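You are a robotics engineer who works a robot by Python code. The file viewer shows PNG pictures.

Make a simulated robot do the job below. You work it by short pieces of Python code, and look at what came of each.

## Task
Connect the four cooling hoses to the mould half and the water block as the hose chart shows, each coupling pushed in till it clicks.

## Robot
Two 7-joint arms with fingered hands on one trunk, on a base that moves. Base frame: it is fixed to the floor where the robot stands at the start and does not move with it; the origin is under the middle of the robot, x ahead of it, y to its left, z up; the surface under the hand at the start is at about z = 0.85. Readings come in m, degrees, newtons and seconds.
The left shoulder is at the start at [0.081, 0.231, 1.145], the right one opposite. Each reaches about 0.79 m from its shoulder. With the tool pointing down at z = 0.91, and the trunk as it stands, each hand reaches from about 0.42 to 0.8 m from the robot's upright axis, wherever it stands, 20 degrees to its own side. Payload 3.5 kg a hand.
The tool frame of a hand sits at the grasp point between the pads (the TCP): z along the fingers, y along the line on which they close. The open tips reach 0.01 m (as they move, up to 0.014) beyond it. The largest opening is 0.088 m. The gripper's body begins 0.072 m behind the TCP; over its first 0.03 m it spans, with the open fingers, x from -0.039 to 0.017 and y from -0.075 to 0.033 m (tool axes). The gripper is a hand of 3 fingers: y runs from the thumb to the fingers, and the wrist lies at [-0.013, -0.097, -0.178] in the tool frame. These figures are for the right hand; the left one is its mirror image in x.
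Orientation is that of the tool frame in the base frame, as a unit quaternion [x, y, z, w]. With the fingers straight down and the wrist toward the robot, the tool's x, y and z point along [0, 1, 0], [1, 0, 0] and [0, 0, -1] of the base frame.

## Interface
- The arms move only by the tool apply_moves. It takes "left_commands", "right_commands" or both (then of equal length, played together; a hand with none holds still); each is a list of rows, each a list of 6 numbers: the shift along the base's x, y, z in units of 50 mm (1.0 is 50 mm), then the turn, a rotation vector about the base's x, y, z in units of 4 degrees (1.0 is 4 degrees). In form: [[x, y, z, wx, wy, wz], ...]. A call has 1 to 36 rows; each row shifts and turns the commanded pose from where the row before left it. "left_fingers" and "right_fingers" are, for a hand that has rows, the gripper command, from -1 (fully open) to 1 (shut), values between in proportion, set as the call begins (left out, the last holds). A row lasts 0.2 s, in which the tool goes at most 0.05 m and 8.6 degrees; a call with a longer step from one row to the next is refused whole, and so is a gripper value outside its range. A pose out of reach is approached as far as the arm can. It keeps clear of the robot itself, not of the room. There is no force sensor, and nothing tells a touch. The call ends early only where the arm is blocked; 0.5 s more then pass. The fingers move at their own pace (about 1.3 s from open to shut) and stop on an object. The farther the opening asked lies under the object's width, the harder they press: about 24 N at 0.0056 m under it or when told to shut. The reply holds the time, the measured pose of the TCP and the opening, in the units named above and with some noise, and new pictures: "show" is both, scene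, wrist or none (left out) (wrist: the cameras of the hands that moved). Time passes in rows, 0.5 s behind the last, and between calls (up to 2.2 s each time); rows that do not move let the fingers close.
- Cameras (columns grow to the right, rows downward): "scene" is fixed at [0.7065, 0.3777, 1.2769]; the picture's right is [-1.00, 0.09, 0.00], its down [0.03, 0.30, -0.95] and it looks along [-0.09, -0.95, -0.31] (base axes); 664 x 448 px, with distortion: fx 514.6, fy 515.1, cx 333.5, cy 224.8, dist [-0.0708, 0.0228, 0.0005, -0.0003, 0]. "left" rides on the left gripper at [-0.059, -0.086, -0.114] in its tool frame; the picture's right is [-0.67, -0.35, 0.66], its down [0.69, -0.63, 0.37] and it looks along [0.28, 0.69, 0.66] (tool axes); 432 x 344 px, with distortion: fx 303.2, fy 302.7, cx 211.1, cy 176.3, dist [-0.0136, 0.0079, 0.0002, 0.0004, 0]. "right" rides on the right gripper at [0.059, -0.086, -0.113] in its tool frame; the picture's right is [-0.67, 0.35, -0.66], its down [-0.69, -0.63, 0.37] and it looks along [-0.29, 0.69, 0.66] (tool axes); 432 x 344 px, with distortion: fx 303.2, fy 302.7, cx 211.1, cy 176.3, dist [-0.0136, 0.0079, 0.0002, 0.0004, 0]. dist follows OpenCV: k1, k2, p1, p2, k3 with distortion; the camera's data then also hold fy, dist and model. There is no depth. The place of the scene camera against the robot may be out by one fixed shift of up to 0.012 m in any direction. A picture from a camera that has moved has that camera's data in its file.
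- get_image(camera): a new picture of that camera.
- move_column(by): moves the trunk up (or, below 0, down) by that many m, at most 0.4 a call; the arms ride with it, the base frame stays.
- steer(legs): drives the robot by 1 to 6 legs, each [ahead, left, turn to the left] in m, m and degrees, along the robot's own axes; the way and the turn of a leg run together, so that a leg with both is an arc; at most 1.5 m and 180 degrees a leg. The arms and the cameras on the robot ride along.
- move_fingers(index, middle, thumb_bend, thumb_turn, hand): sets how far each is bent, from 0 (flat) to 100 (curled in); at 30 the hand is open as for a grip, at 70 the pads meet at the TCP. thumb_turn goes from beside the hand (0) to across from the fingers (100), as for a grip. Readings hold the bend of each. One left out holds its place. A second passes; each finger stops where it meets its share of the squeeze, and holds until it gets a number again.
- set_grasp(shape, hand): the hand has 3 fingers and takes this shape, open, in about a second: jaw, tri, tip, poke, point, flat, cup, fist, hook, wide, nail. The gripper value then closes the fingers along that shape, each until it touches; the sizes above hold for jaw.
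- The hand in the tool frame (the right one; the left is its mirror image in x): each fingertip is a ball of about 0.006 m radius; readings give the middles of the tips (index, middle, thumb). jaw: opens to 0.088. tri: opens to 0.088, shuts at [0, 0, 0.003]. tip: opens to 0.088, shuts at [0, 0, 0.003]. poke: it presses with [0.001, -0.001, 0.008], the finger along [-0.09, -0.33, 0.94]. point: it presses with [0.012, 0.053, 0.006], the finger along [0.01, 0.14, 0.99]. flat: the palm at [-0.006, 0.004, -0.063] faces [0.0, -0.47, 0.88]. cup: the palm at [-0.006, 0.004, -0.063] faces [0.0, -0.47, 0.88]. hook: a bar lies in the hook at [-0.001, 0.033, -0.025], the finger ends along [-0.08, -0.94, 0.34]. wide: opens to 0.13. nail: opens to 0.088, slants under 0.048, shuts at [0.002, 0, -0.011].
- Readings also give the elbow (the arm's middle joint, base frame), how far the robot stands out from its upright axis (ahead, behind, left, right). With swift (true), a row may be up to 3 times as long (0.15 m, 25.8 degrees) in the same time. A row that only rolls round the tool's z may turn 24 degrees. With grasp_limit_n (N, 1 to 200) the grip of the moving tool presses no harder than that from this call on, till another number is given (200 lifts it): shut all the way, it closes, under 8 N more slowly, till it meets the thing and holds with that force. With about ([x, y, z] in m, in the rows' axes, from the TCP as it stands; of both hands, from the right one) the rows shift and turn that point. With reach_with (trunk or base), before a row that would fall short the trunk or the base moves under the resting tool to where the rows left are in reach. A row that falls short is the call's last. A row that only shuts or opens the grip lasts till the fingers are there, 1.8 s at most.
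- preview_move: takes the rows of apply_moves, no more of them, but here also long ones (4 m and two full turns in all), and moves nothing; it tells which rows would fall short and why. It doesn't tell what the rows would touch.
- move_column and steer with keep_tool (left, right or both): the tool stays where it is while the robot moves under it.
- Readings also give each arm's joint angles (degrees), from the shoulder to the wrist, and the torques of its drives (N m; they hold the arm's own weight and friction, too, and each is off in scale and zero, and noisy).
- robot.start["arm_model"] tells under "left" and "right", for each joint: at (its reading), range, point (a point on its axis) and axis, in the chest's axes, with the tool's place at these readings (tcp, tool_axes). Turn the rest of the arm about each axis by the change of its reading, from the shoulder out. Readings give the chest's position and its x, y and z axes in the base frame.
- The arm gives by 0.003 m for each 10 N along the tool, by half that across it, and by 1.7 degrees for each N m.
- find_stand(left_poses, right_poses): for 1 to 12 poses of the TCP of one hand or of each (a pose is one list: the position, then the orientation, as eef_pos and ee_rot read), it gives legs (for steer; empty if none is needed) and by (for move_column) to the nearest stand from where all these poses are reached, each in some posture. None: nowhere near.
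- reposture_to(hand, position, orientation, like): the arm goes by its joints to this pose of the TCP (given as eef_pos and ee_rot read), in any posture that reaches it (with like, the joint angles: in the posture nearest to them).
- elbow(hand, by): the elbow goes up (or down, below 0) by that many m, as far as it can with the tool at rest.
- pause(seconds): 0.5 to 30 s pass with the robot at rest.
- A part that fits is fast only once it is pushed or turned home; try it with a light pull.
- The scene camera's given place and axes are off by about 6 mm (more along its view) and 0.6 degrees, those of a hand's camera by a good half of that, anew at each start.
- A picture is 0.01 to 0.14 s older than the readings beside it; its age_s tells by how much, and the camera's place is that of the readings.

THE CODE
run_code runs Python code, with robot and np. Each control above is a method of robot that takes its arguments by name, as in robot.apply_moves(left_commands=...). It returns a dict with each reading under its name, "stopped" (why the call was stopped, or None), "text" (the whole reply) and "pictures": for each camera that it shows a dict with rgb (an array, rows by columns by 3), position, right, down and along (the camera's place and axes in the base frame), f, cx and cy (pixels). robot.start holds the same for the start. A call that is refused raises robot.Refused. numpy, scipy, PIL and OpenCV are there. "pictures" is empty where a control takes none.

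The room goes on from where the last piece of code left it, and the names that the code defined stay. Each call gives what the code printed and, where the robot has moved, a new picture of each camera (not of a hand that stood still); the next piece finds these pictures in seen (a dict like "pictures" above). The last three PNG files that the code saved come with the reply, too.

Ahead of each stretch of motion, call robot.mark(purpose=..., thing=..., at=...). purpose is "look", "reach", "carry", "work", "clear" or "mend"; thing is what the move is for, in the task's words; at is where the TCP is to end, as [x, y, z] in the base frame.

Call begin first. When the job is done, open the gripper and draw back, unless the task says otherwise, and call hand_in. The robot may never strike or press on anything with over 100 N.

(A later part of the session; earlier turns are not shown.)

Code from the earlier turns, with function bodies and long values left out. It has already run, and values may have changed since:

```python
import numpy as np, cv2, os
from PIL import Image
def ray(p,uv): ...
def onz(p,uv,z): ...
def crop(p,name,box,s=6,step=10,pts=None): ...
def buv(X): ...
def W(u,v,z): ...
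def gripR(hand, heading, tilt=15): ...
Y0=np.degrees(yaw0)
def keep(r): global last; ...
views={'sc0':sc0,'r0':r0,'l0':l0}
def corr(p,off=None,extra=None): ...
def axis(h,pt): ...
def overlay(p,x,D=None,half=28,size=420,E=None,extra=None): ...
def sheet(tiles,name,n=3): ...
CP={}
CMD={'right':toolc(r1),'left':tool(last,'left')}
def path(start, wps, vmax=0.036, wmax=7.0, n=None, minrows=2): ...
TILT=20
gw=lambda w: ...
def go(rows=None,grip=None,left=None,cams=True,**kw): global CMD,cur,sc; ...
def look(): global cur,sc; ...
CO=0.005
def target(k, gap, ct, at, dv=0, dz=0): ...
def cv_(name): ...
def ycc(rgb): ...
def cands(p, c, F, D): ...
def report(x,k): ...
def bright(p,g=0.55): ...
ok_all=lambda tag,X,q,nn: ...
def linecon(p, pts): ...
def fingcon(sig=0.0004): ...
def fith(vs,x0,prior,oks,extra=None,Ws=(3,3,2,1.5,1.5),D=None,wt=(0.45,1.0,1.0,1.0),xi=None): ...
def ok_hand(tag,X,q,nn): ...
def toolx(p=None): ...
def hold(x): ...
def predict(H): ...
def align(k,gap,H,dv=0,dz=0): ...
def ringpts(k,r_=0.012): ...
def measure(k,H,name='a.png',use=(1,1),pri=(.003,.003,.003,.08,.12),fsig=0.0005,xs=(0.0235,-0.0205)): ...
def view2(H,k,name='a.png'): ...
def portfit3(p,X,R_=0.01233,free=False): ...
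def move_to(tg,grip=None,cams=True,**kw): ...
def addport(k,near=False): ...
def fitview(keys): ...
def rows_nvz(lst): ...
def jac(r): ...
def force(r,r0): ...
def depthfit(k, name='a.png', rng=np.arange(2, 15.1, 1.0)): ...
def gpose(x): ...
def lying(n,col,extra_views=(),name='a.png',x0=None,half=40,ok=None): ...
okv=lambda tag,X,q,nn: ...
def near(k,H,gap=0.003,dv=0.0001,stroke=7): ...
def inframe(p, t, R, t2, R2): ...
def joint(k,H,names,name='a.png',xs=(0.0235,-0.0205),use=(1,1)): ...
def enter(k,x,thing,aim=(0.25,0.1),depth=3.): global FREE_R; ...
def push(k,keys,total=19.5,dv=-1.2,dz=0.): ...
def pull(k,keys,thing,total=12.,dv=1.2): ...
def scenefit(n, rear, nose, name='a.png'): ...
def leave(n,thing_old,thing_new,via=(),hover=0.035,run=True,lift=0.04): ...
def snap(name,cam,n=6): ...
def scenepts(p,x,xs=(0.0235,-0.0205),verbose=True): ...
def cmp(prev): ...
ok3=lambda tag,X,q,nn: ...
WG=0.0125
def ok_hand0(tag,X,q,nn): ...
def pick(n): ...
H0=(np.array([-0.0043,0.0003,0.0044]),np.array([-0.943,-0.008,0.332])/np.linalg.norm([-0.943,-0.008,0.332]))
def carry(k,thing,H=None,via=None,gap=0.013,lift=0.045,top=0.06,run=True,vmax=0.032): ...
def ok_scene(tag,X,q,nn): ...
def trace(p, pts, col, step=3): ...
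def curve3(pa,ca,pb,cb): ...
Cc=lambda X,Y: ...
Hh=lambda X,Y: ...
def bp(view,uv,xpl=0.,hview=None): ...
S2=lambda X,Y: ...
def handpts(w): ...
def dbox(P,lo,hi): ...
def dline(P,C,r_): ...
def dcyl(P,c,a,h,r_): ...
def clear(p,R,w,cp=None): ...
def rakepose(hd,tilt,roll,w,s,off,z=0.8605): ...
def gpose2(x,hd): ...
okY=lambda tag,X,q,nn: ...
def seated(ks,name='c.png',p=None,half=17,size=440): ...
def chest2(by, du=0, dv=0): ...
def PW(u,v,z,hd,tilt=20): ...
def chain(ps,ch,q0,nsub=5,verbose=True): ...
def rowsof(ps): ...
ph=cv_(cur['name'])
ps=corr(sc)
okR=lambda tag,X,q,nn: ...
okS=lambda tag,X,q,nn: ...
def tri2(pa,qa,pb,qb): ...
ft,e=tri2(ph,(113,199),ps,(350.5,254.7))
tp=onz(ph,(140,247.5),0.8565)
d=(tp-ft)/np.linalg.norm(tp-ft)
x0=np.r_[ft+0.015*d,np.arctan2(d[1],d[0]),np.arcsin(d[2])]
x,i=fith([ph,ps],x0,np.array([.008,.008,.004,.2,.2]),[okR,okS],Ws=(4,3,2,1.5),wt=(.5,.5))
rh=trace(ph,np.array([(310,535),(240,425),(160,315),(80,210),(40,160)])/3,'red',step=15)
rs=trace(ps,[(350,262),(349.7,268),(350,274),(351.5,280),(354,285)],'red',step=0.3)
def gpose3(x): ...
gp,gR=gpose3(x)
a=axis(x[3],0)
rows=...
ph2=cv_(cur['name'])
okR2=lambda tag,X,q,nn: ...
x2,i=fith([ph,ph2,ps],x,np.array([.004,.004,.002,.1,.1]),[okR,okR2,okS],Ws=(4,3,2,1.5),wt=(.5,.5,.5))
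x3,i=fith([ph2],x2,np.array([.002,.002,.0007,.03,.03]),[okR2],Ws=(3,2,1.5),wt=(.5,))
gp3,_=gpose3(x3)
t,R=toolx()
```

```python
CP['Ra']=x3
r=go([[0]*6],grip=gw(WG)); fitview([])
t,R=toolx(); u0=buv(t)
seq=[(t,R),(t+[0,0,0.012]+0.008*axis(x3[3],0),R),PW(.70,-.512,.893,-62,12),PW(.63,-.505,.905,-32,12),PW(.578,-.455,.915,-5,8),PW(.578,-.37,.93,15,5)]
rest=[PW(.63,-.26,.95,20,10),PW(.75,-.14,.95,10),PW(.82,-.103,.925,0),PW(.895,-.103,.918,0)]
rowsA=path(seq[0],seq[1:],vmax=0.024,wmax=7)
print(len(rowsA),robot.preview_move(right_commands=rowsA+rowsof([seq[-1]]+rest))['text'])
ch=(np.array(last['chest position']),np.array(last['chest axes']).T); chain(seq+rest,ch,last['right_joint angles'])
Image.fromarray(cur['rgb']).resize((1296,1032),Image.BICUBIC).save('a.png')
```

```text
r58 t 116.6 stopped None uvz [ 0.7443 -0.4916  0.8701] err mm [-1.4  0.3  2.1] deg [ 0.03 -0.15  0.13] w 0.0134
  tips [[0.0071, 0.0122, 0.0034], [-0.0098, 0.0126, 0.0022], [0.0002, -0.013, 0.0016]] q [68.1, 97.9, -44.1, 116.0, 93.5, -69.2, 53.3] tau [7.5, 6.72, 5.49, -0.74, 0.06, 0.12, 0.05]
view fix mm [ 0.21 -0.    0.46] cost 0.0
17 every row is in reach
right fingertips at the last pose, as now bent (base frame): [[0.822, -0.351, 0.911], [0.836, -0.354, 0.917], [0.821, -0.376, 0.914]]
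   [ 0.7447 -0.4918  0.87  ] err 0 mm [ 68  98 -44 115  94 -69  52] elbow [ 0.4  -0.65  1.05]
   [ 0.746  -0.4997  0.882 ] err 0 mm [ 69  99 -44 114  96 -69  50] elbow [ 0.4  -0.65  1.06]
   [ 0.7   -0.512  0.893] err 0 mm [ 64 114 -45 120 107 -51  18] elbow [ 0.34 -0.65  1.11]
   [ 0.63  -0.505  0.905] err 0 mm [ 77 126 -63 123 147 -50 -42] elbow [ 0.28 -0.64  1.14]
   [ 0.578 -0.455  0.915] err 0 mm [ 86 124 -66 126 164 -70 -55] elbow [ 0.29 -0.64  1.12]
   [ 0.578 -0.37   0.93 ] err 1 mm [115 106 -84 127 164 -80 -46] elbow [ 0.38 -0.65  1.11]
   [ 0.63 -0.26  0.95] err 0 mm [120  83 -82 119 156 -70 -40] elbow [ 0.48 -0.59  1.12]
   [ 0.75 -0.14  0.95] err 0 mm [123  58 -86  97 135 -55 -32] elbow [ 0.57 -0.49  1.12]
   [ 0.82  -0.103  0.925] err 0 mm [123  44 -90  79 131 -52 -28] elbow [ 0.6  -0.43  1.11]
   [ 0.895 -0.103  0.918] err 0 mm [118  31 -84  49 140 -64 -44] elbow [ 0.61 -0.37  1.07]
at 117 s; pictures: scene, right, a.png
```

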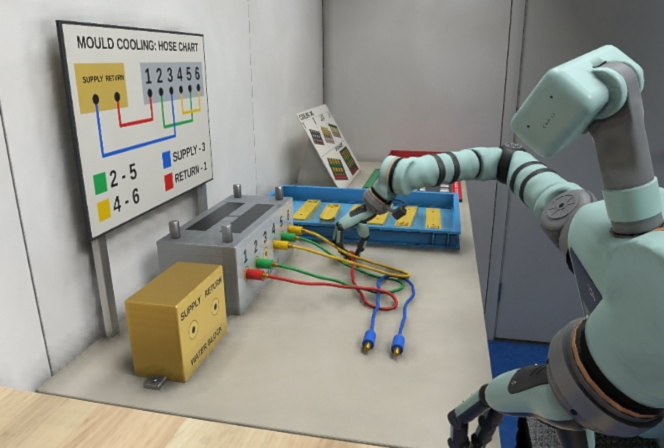

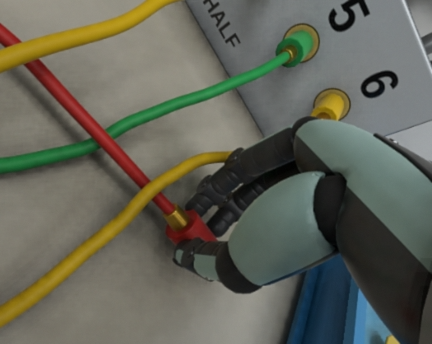

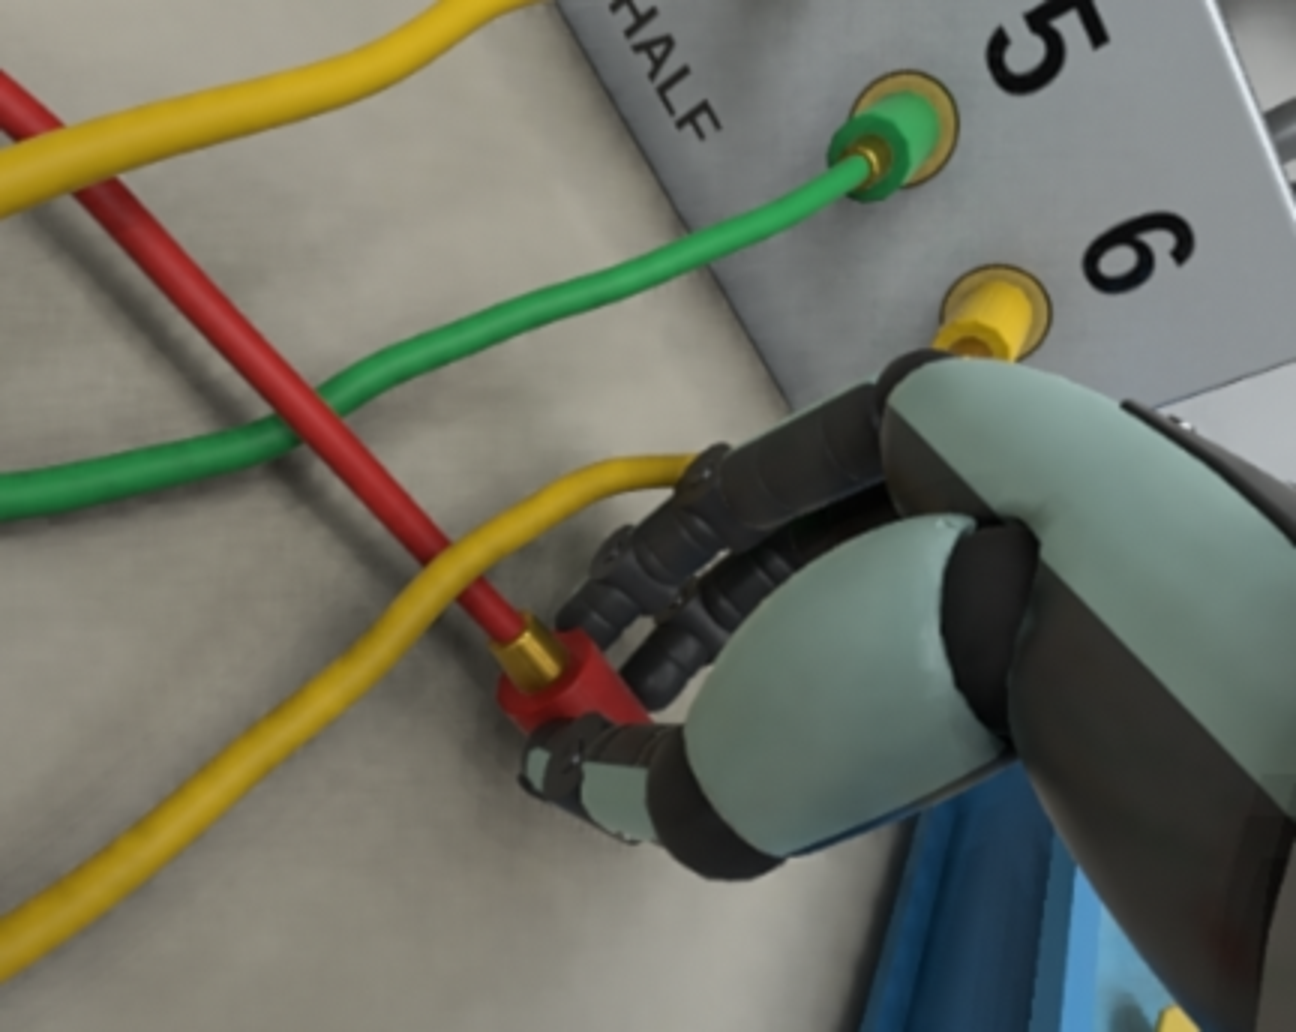

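```python
ph3=cv_(cur['name'])
x4,i=fith([ph3,corr(sc)],x3,np.array([.003,.003,.002,.1,.1]),[lambda tag,X,q,nn: tag!='nip' and ok_hand(tag,X,q,nn) and not(q[1]>238 and q[0]>176),okS],Ws=(5,4,3,2,1.5),wt=(.5,.7))
print(buv(x4[:3]),np.degrees(x4[3])-Y0,np.degrees(x4[4]),i['n'],i['med']); print('hold',hold(x4)); print('force',force(last,views['r57']['r']))
tiles=[overlay(ph3,x4,half=45,size=450,E=i['E'][0]),overlay(corr(sc),x4,half=22,size=450)]
for nm in ['r49','r50','r51','r52','r58']:
    if nm in views:
        print(nm,views[nm]['r']['right_width'],buv(np.array(views[nm]['r']['right_eef_pos'])),views[nm]['r']['right_fingertips'])
        if nm in('r49','r50','r51','r58'): tiles.append(np.array(Image.fromarray(views[nm]['rgb']).crop((145,180,245,280)).resize((450,450),Image.BICUBIC)))
sheet(tiles,'a.png',3)
print([(k,v['r']['right_width'],round(v['r']['right_eef_pos'][2],4)) for k,v in views.items() if 'r' in v and v['r']['right_width']<0.02 and v['r']['right_eef_pos'][2]<0.88])
```

```text
[ 0.7456 -0.497   0.8639] -75.42222356676912 -10.57448071085275 [108, 15] [0.29, 0.4]
hold (array([-0.0046,  0.0001,  0.0066]), array([-0.9519,  0.0889,  0.2931]))
force [-0.2 -0.1 -1.5]
r49 0.039 [ 0.8116 -0.1611  0.8654] [[0.0051, 0.0255, 0.0023], [-0.0093, 0.0252, 0.0028], [0.0004, -0.0245, 0.0016]]
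r50 0.0176 [ 0.8092 -0.1606  0.8629] [[0.0049, 0.0129, 0.0021], [-0.009, 0.0138, 0.0017], [-0.0003, -0.0122, 0.0005]]
r51 0.0162 [ 0.8425 -0.3919  0.9178] [[0.0038, 0.0119, 0.003], [-0.0087, 0.0133, 0.0019], [-0.0001, -0.0126, 0.0017]]
r52 0.0157 [ 0.8527 -0.3921  0.9184] [[0.0038, 0.0119, 0.003], [-0.0093, 0.0129, 0.0034], [-0.0014, -0.0125, 0.0024]]
r58 0.0134 [ 0.7452 -0.492   0.8698] [[0.0071, 0.0122, 0.0034], [-0.0098, 0.0126, 0.0022], [0.0002, -0.013, 0.0016]]
[('r4', 0.016, 0.8619), ('r17', 0.0109, 0.8618), ('r25', 0.0116, 0.8632), ('r32', 0.0157, 0.8638), ('r40', 0.0152, 0.8645), ('r50', 0.0176, 0.8629), ('r58', 0.0134, 0.8698)]
at 117 s; pictures: a.png
```

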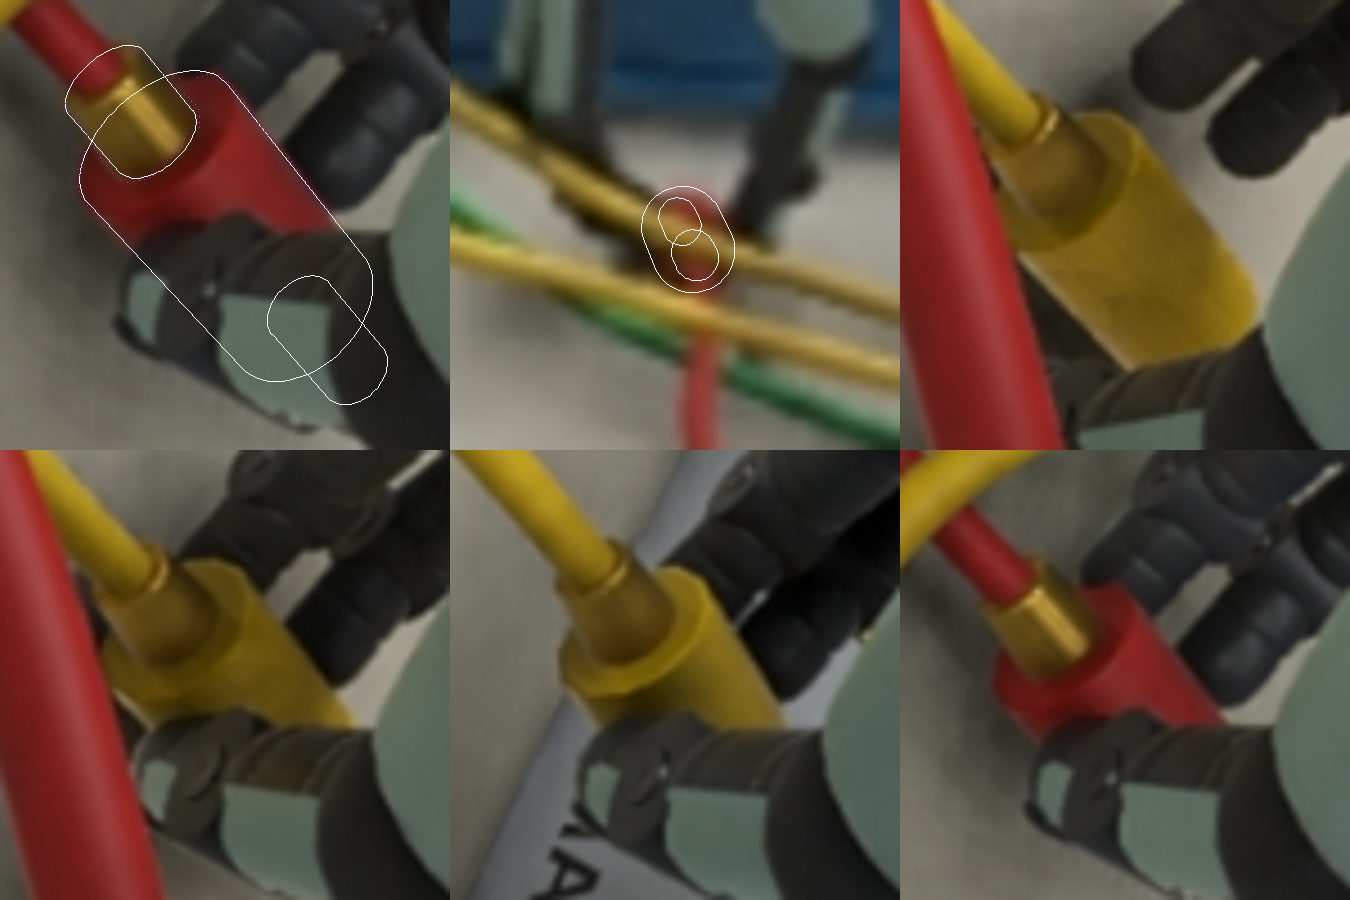

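```python
t,R=toolx(); tg=(gp3+[0,0,-0.0014],R); print(buv(t),buv(tg[0]),buv(CMD['right'][0]))
robot.mark(purpose='mend',thing='red hose coupling',at=list(map(float,tg[0])))
d=tg[0]-t
CMD['right']=(t,R)
r=go([[0]*6,list(d/0.05)+[0,0,0]],grip=gw(0.028)); fitview([])
ph4=cv_(cur['name'])
x5,i=fith([ph4],x3,np.array([.003,.003,.0007,.08,.04]),[lambda tag,X,q,nn: okR2(tag,X,q,nn) and q[1]<245],Ws=(5,4,3,2,1.5),wt=(.5,)); print(buv(x5[:3]),'hold',hold(x5),i['n'],i['med'])
sheet([overlay(ph4,x5,half=50,size=600,E=i['E'][0]),overlay(corr(sc),x5,half=22,size=600)],'a.png',2)
```

```text
[ 0.7447 -0.4918  0.87  ] [ 0.7452 -0.4932  0.8668] [ 0.7456 -0.4919  0.868 ]
r59 t 118.1 stopped None uvz [ 0.7439 -0.4925  0.8648] err mm [-1.3  0.7 -2. ] deg [0.05 0.06 0.08] w 0.0294
  tips [[0.0061, 0.0208, 0.0027], [-0.0087, 0.0215, 0.0033], [0.0001, -0.0195, 0.0017]] q [67.5, 97.9, -44.3, 116.0, 92.8, -68.4, 53.1] tau [7.56, 8.12, 6.09, -1.08, -0.32, 0.24, 0.06]
view fix mm [-0.24 -0.18  0.68] cost 0.0
[ 0.7447 -0.4956  0.8646] hold (array([-0.0032, -0.0002,  0.0001]), array([-0.9262, -0.091 ,  0.3658])) [63] [0.58]
at 118 s; pictures: scene, right, a.png
```

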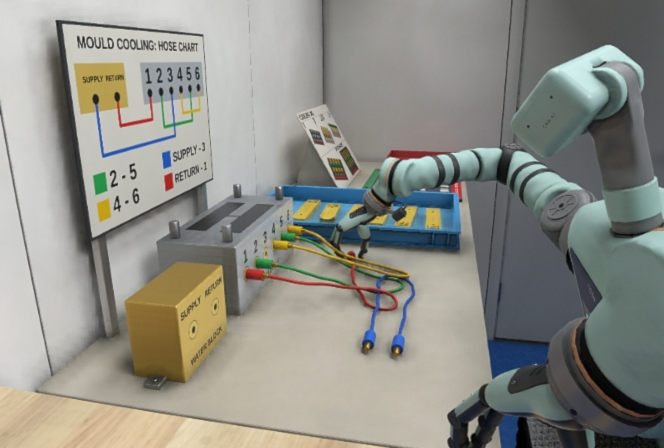

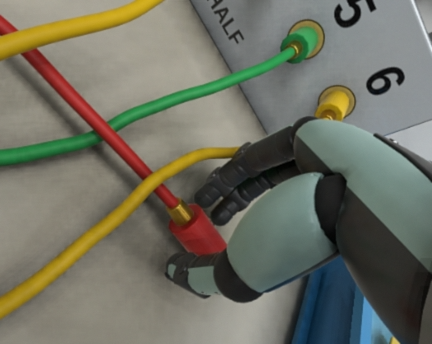

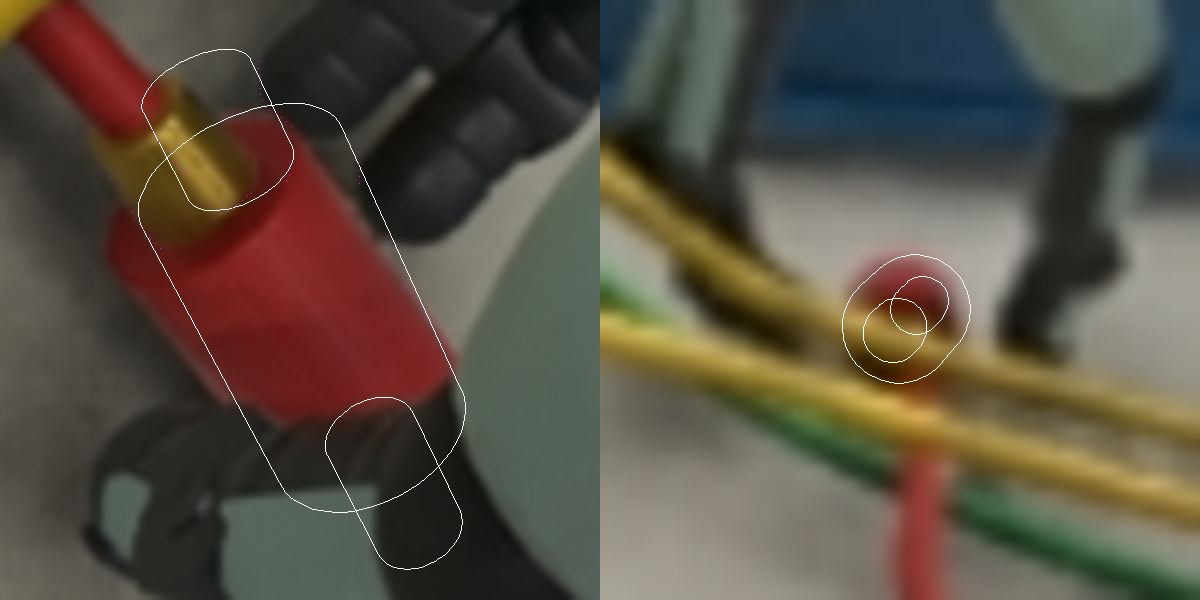

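```python
x5,i=fith([ph4],x4,np.array([.003,.003,.0007,.08,.05]),[lambda tag,X,q,nn: okR2(tag,X,q,nn) and q[1]<245],Ws=(5,4,3,2,1.5),wt=(.5,)); print(buv(x5[:3]),np.degrees(x5[3])-Y0,np.degrees(x5[4]),'hold',hold(x5),i['n'],i['med'],buv(toolx()[0]))
sheet([overlay(ph4,x5,half=50,size=600,E=i['E'][0]),overlay(corr(sc),x5,half=22,size=600)],'a.png',2)
for nm in ['r31','r32','r39','r40','r49','r50']:
    print(nm,views[nm]['r']['right_width'],np.round(toolx(views[nm])[0][2],4),views[nm]['r']['right_eef_pos'][2])
```

```text
[ 0.7435 -0.4952  0.864 ] -77.95642130519013 -10.44075808158873 hold (array([-0.0026, -0.0013,  0.0006]), array([-0.956 ,  0.0444,  0.2901])) [144] [0.24] [ 0.7444 -0.4924  0.8643]
r31 0.0367 0.8634 0.8636
r32 0.0157 0.8635 0.8638
r39 0.0366 0.8644 0.8646
r40 0.0152 0.8643 0.8645
r49 0.039 0.8647 0.8654
r50 0.0176 0.8631 0.8629
at 118 s; pictures: a.png
```

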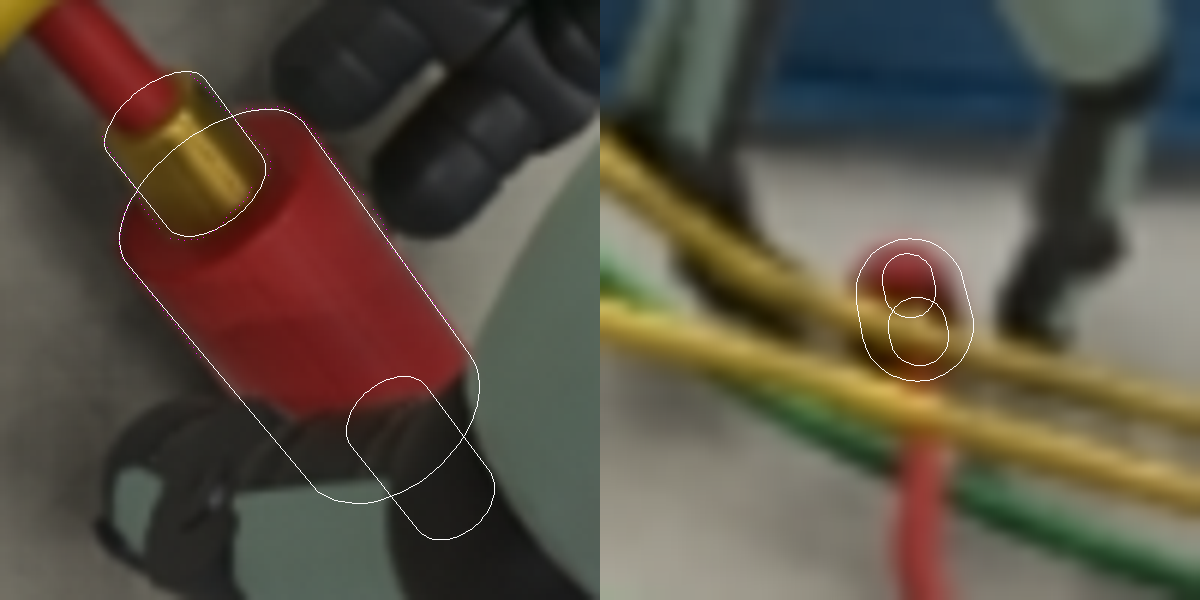

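```python
robot.mark(purpose='reach',thing='red hose coupling',at=list(map(float,toolx()[0])))
r=go([[0]*6],grip=gw(WG)); fitview([])
ph5=cv_(cur['name'])
x6,i=fith([ph5,corr(sc)],np.r_[W(.745,-.4965,.8632),x5[3],x5[4]],np.array([.003,.003,.002,.1,.1]),[lambda tag,X,q,nn: tag!='nip' and ok_hand(tag,X,q,nn) and not(q[1]>238 and q[0]>176),okS],Ws=(5,4,3,2,1.5),wt=(.5,.7))
print(buv(x6[:3]),np.degrees(x6[3])-Y0,np.degrees(x6[4]),i['n'],i['med']); print('hold',hold(x6)); print('force',force(last,views['r59']['r']))
sheet([overlay(ph5,x6,half=50,size=600,E=i['E'][0]),overlay(corr(sc),x6,half=22,size=600)],'a.png',2)
```

```text
r60 t 119.4 stopped None uvz [ 0.7438 -0.4924  0.8647] err mm [-1.3  0.8 -2.1] deg [0.05 0.07 0.06] w 0.0149
  tips [[0.0031, 0.0123, 0.0024], [-0.0113, 0.0121, 0.002], [0.0, -0.0131, 0.002]] q [67.5, 97.9, -44.3, 116.0, 92.8, -68.4, 53.2] tau [7.59, 7.95, 6.22, -1.23, -0.24, 0.2, 0.03]
view fix mm [-0.21 -0.17  0.7 ] cost 0.0
[ 0.744  -0.4957  0.8647] -81.51161179085858 -11.463662966388597 [128, 16] [0.21, 0.19]
hold (array([-0.0033, -0.0009, -0.0002]), array([-0.9516, -0.0162,  0.3071]))
force [-0.6 -0.   0.3]
at 119 s; pictures: scene, right, a.png
```

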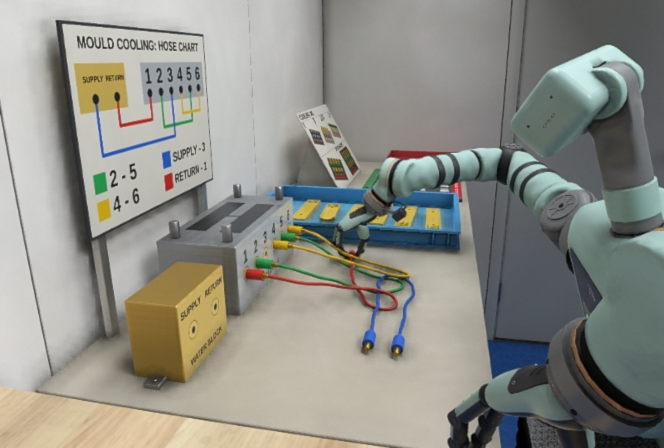

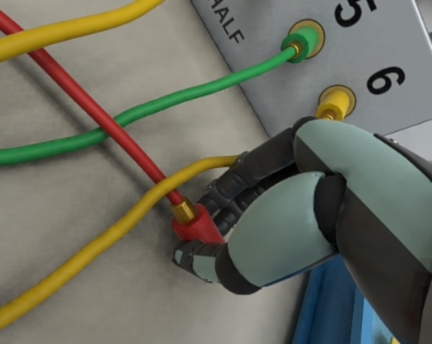

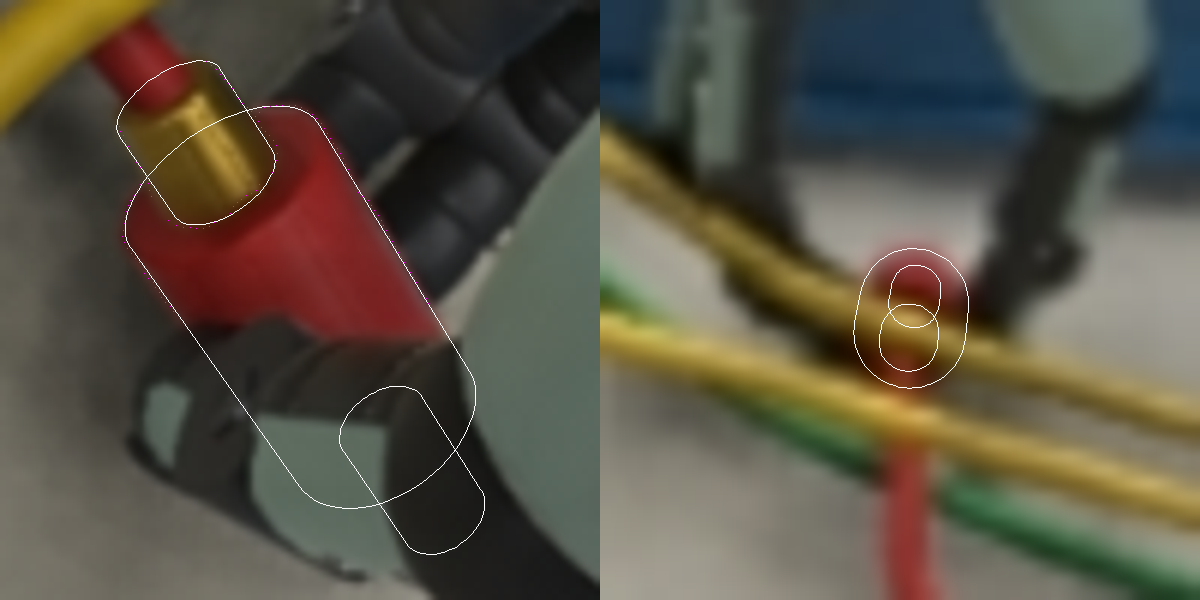

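```python
HR=hold(x6)
t,R=toolx(); CMD['right']=(t,R)
seq=[(t,R),(t+[0,0,0.014]+0.009*axis(x6[3],0),R),PW(.70,-.512,.893,-62,12),PW(.63,-.505,.905,-32,12),PW(.578,-.455,.915,-5,8),PW(.578,-.38,.93,12,5)]
rowsA=path(seq[0],seq[1:],vmax=0.024,wmax=7)
pv=robot.preview_move(right_commands=rowsA+rowsof([seq[-1]]+rest))['text']; print(len(rowsA),pv)
if pv.startswith('every'):
    robot.mark(purpose='carry',thing='red hose coupling to RETURN',at=list(map(float,seq[-1][0])))
    r=go(rowsA); fitview([])
    Image.fromarray(cur['rgb']).resize((1296,1032),Image.BICUBIC).save('a.png')
    crop(sc,'b.png',(255,190,470,375),6)
```

```text
17 every row is in reach
right fingertips at the last pose, as now bent (base frame): [[0.826, -0.353, 0.915], [0.838, -0.356, 0.921], [0.821, -0.377, 0.917]]
  moving right 38
r61 t 123.3 stopped None uvz [ 0.5792 -0.3789  0.9317] err mm [1.2 1.1 1.7] deg [-0.33 -0.17  0.12] w 0.0107
  tips [[0.0047, 0.0128, 0.0039], [-0.009, 0.0112, 0.0035], [-0.0007, -0.0154, 0.0036]] q [98.9, 107.1, -67.3, 126.9, 163.6, -80.2, -43.7] tau [6.27, 2.5, 5.2, -2.2, 0.36, 0.22, 0.03]
view fix mm [ 0.47 -0.28 -0.12] cost 0.0
at 124 s; pictures: scene, right, a.png, b.png
```

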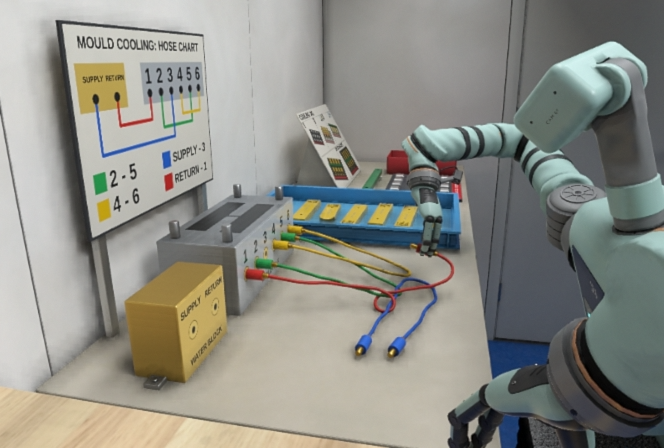

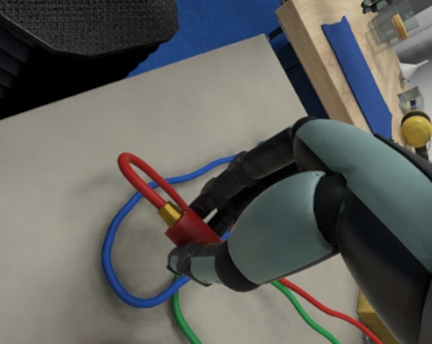

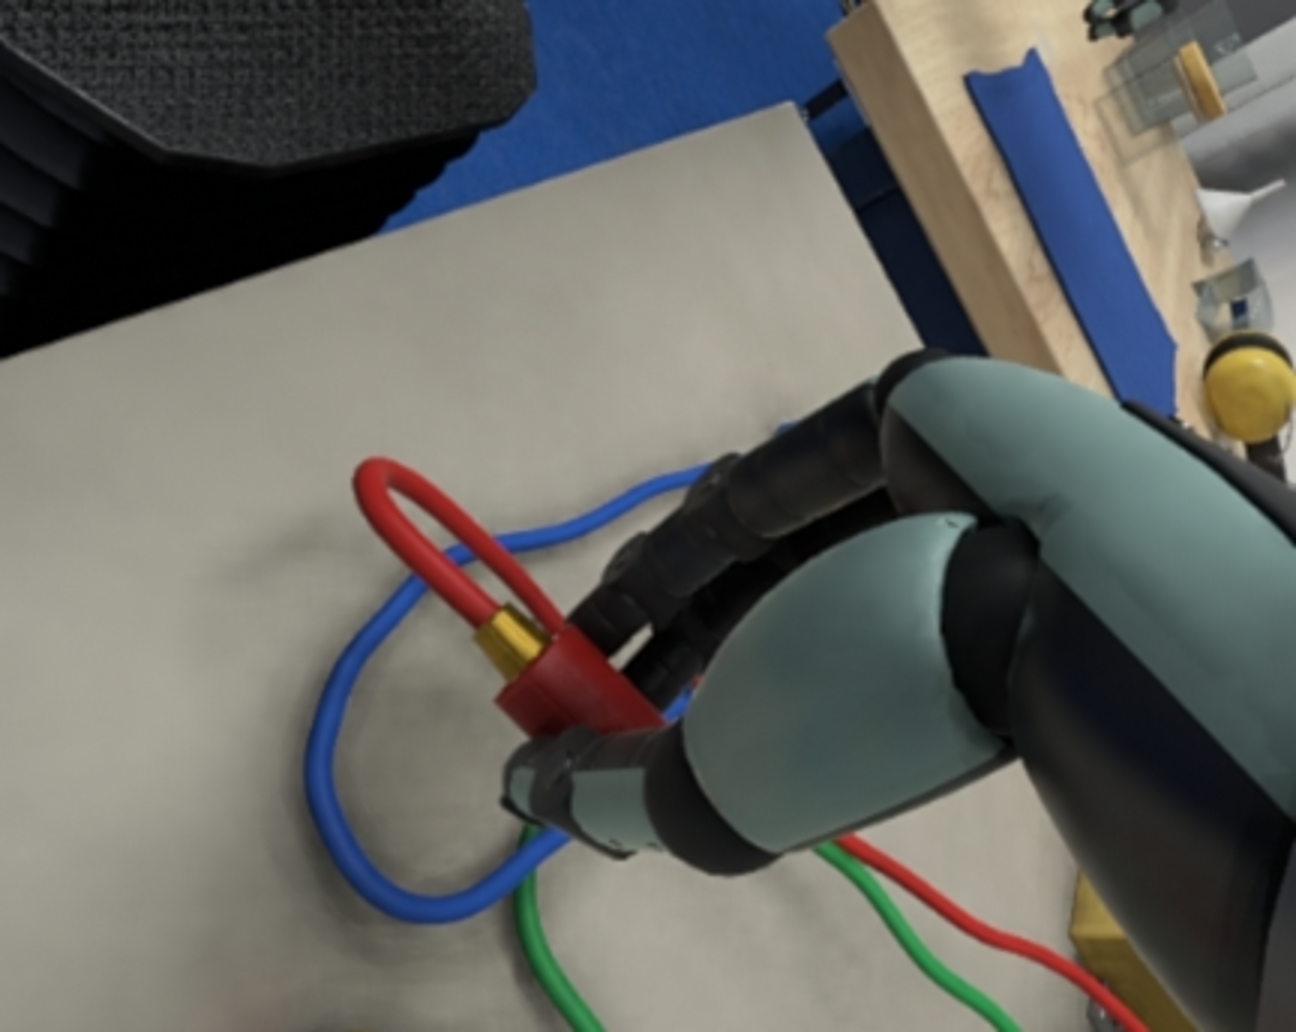

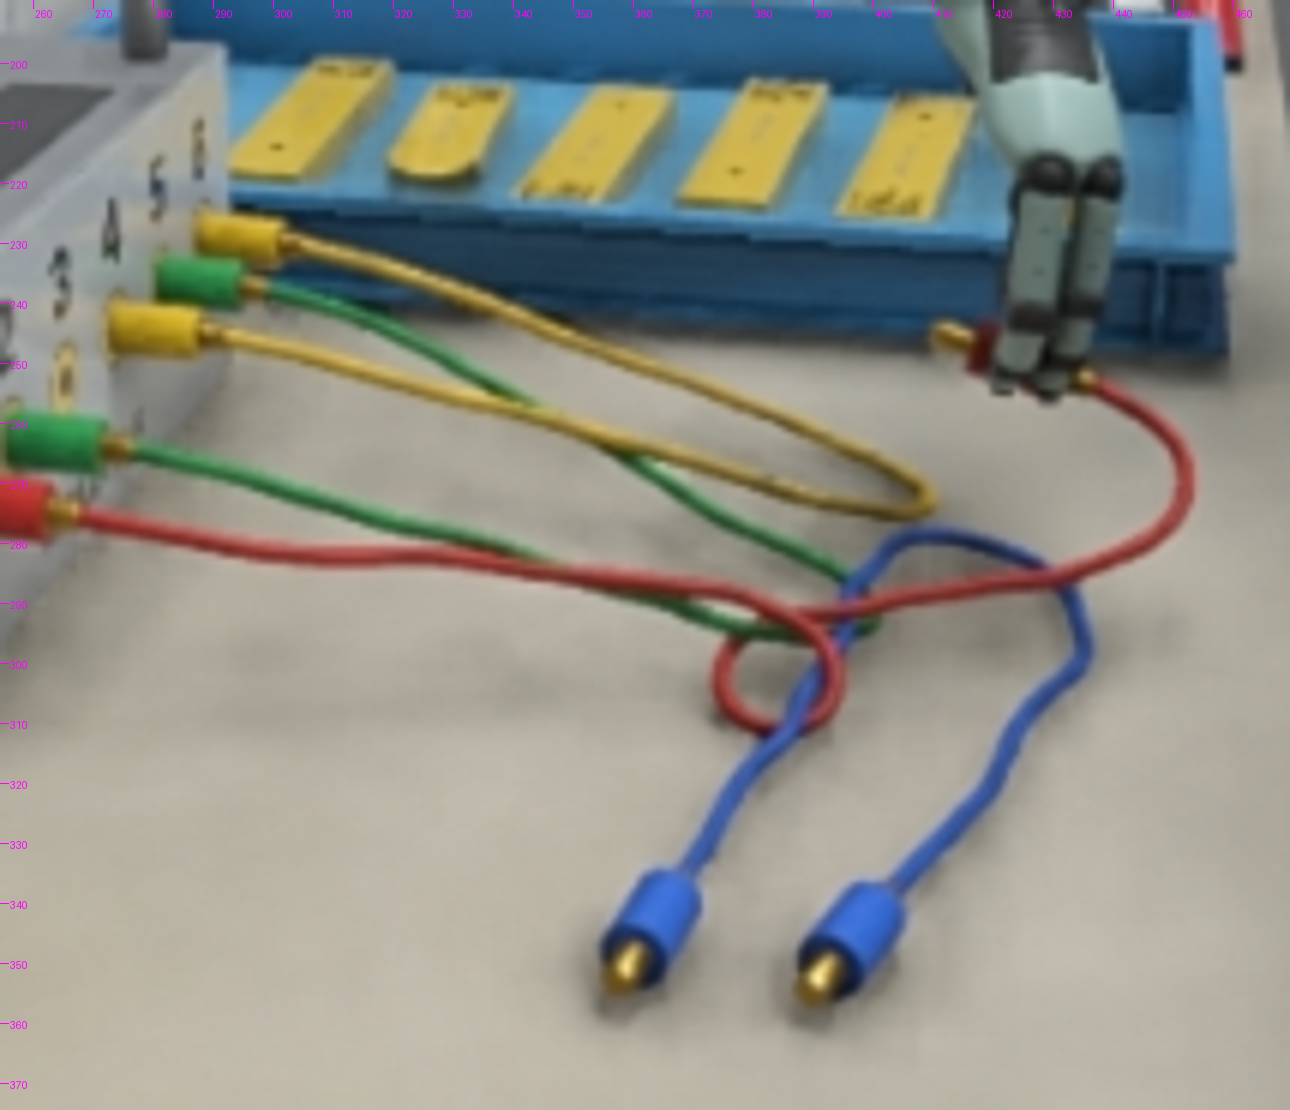

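```python
old=cur; look(); fitview([])
ph=cv_(cur['name']); ps=corr(sc)
fe,e1=tri2(ph,(165,210.3),ps,(437,252.6)); print('ferrule end',buv(fe),e1)
t,R=toolx()
hd=np.radians(12+Y0); a=axis(hd,np.radians(16)); x0=np.r_[fe+a*0.024,hd,np.radians(16)]
okS2=lambda tag,X,q,nn: tag in('nip','fer') or (tag=='body' and q[0]<418)
x7,i=fith([ph,ps],x0,np.array([.004,.004,.004,.2,.2]),[lambda tag,X,q,nn: tag in('body','fer') and q[1]<240,okS2],Ws=(5,4,3,2,1.5),wt=(.5,.7))
print(buv(x7[:3]),np.degrees(x7[3])-Y0,np.degrees(x7[4]),i['n'],i['med']); h=hold(x7); print('hold',h,'tilt rel',np.degrees(np.arcsin(h[1][2])))
c=lambda v:np.array(Image.fromarray(v['rgb']).crop((140,170,240,270)).resize((600,600),Image.BICUBIC))
sheet([overlay(ph,x7,half=50,size=600,E=i['E'][0]),overlay(ps,x7,half=22,size=600,E=i['E'][1]),c(old),c(cur)],'a.png',2)
```

```text
r62 t 123.3 stopped None uvz [ 0.5792 -0.3789  0.9317] err mm [1.2 1.1 1.7] deg [-0.33 -0.17  0.12] w 0.0107
  tips [[0.0047, 0.0128, 0.0039], [-0.009, 0.0112, 0.0035], [-0.0007, -0.0154, 0.0036]] q [98.9, 107.1, -67.3, 126.9, 163.6, -80.2, -43.7] tau [6.27, 2.5, 5.2, -2.2, 0.36, 0.22, 0.03]
view fix mm [ 0.46 -0.27 -0.11] cost 0.0
ferrule end [ 0.5593 -0.3825  0.9251] 0.003738024082059207
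[ 0.5829 -0.3803  0.9303] 0.19962463100932126 17.19356148088464 [123, 35] [0.34, 0.11]
hold (array([-0.0031, -0.0025,  0.0023]), array([-0.9572, -0.1991, -0.2101])) tilt rel -12.128505132809636
at 124 s; pictures: a.png
```

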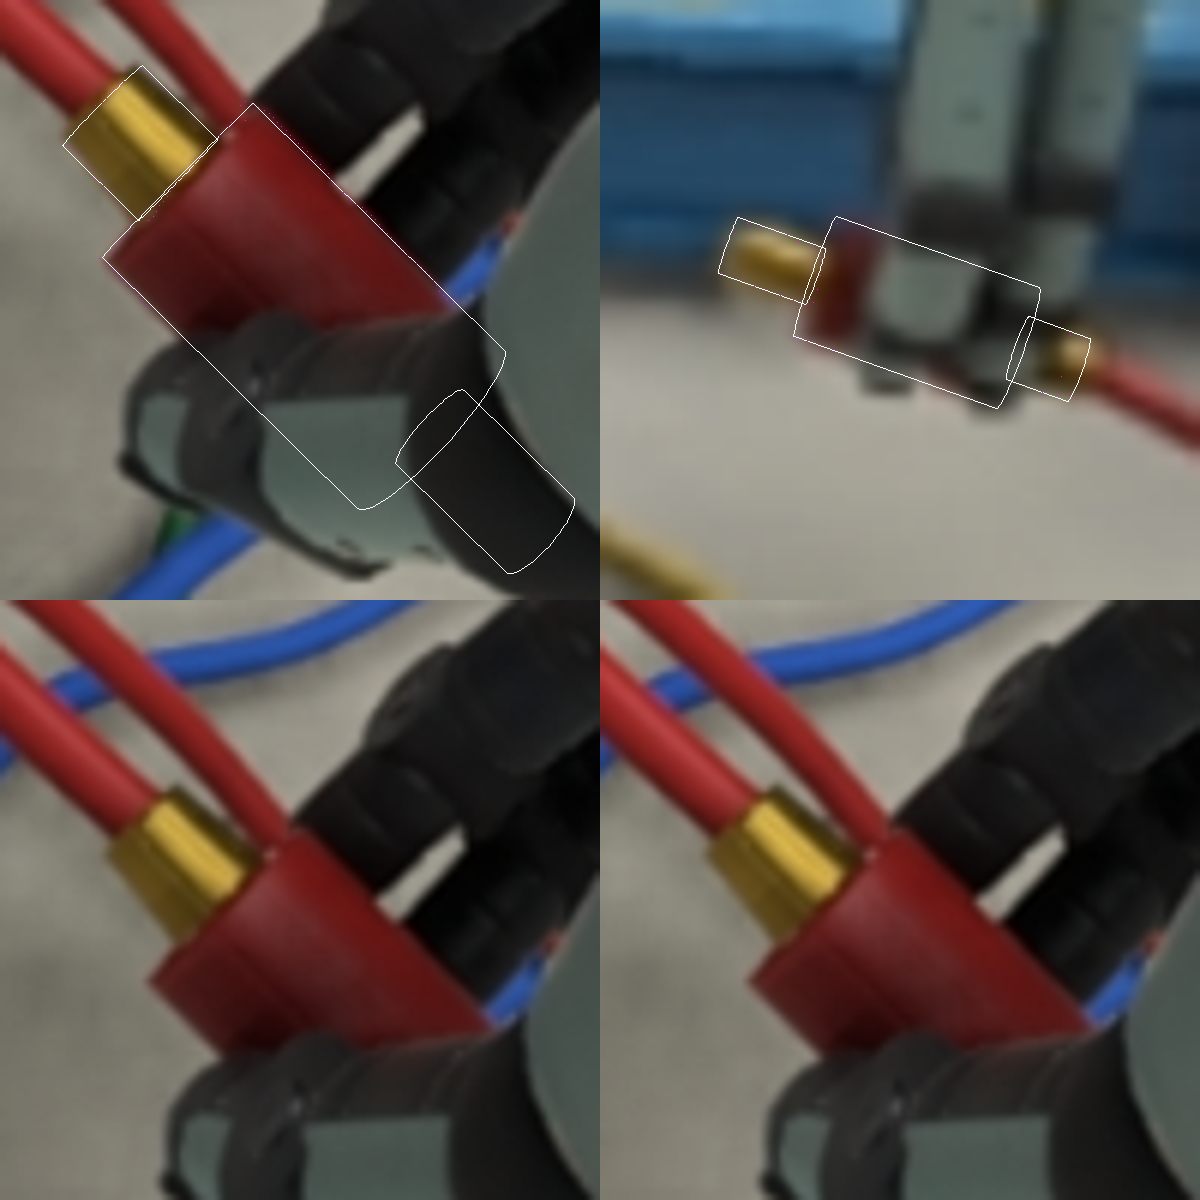

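```python
t,R=toolx(); CMD['right']=(t,R)
seq=[(t,R),PW(.65,-.295,.935,25,5),PW(.735,-.195,.925,38,8)]
rowsA=path(seq[0],seq[1:],vmax=0.024,wmax=6)
pv=robot.preview_move(right_commands=rowsA+rowsof([seq[-1],PW(.80,-.10,.89,42,15),PW(.81,-.08,.863,42,20)]))['text']; print(len(rowsA),pv)
if pv.startswith('every'):
    r=go(rowsA); fitview([])
    Image.fromarray(cur['rgb']).resize((1296,1032),Image.BICUBIC).save('a.png')
    crop(sc,'b.png',(230,200,450,385),6)
```

```text
12 every row is in reach
right fingertips at the last pose, as now bent (base frame): [[0.74, -0.308, 0.856], [0.753, -0.304, 0.861], [0.756, -0.332, 0.859]]
r63 t 126.7 stopped None uvz [ 0.7356 -0.197   0.9237] err mm [ 0.6 -2.  -1.3] deg [-0.16  0.42  0.18] w 0.0119
  tips [[0.0047, 0.0115, 0.0025], [-0.0087, 0.0117, 0.0028], [0.0007, -0.0125, 0.0033]] q [107.4, 52.3, -67.9, 81.1, 160.8, -98.7, -47.7] tau [14.16, 4.31, 6.1, -0.48, 0.26, 0.26, 0.02]
view fix mm [0.28 0.37 0.27] cost 0.0
at 127 s; pictures: scene, right, a.png, b.png
```

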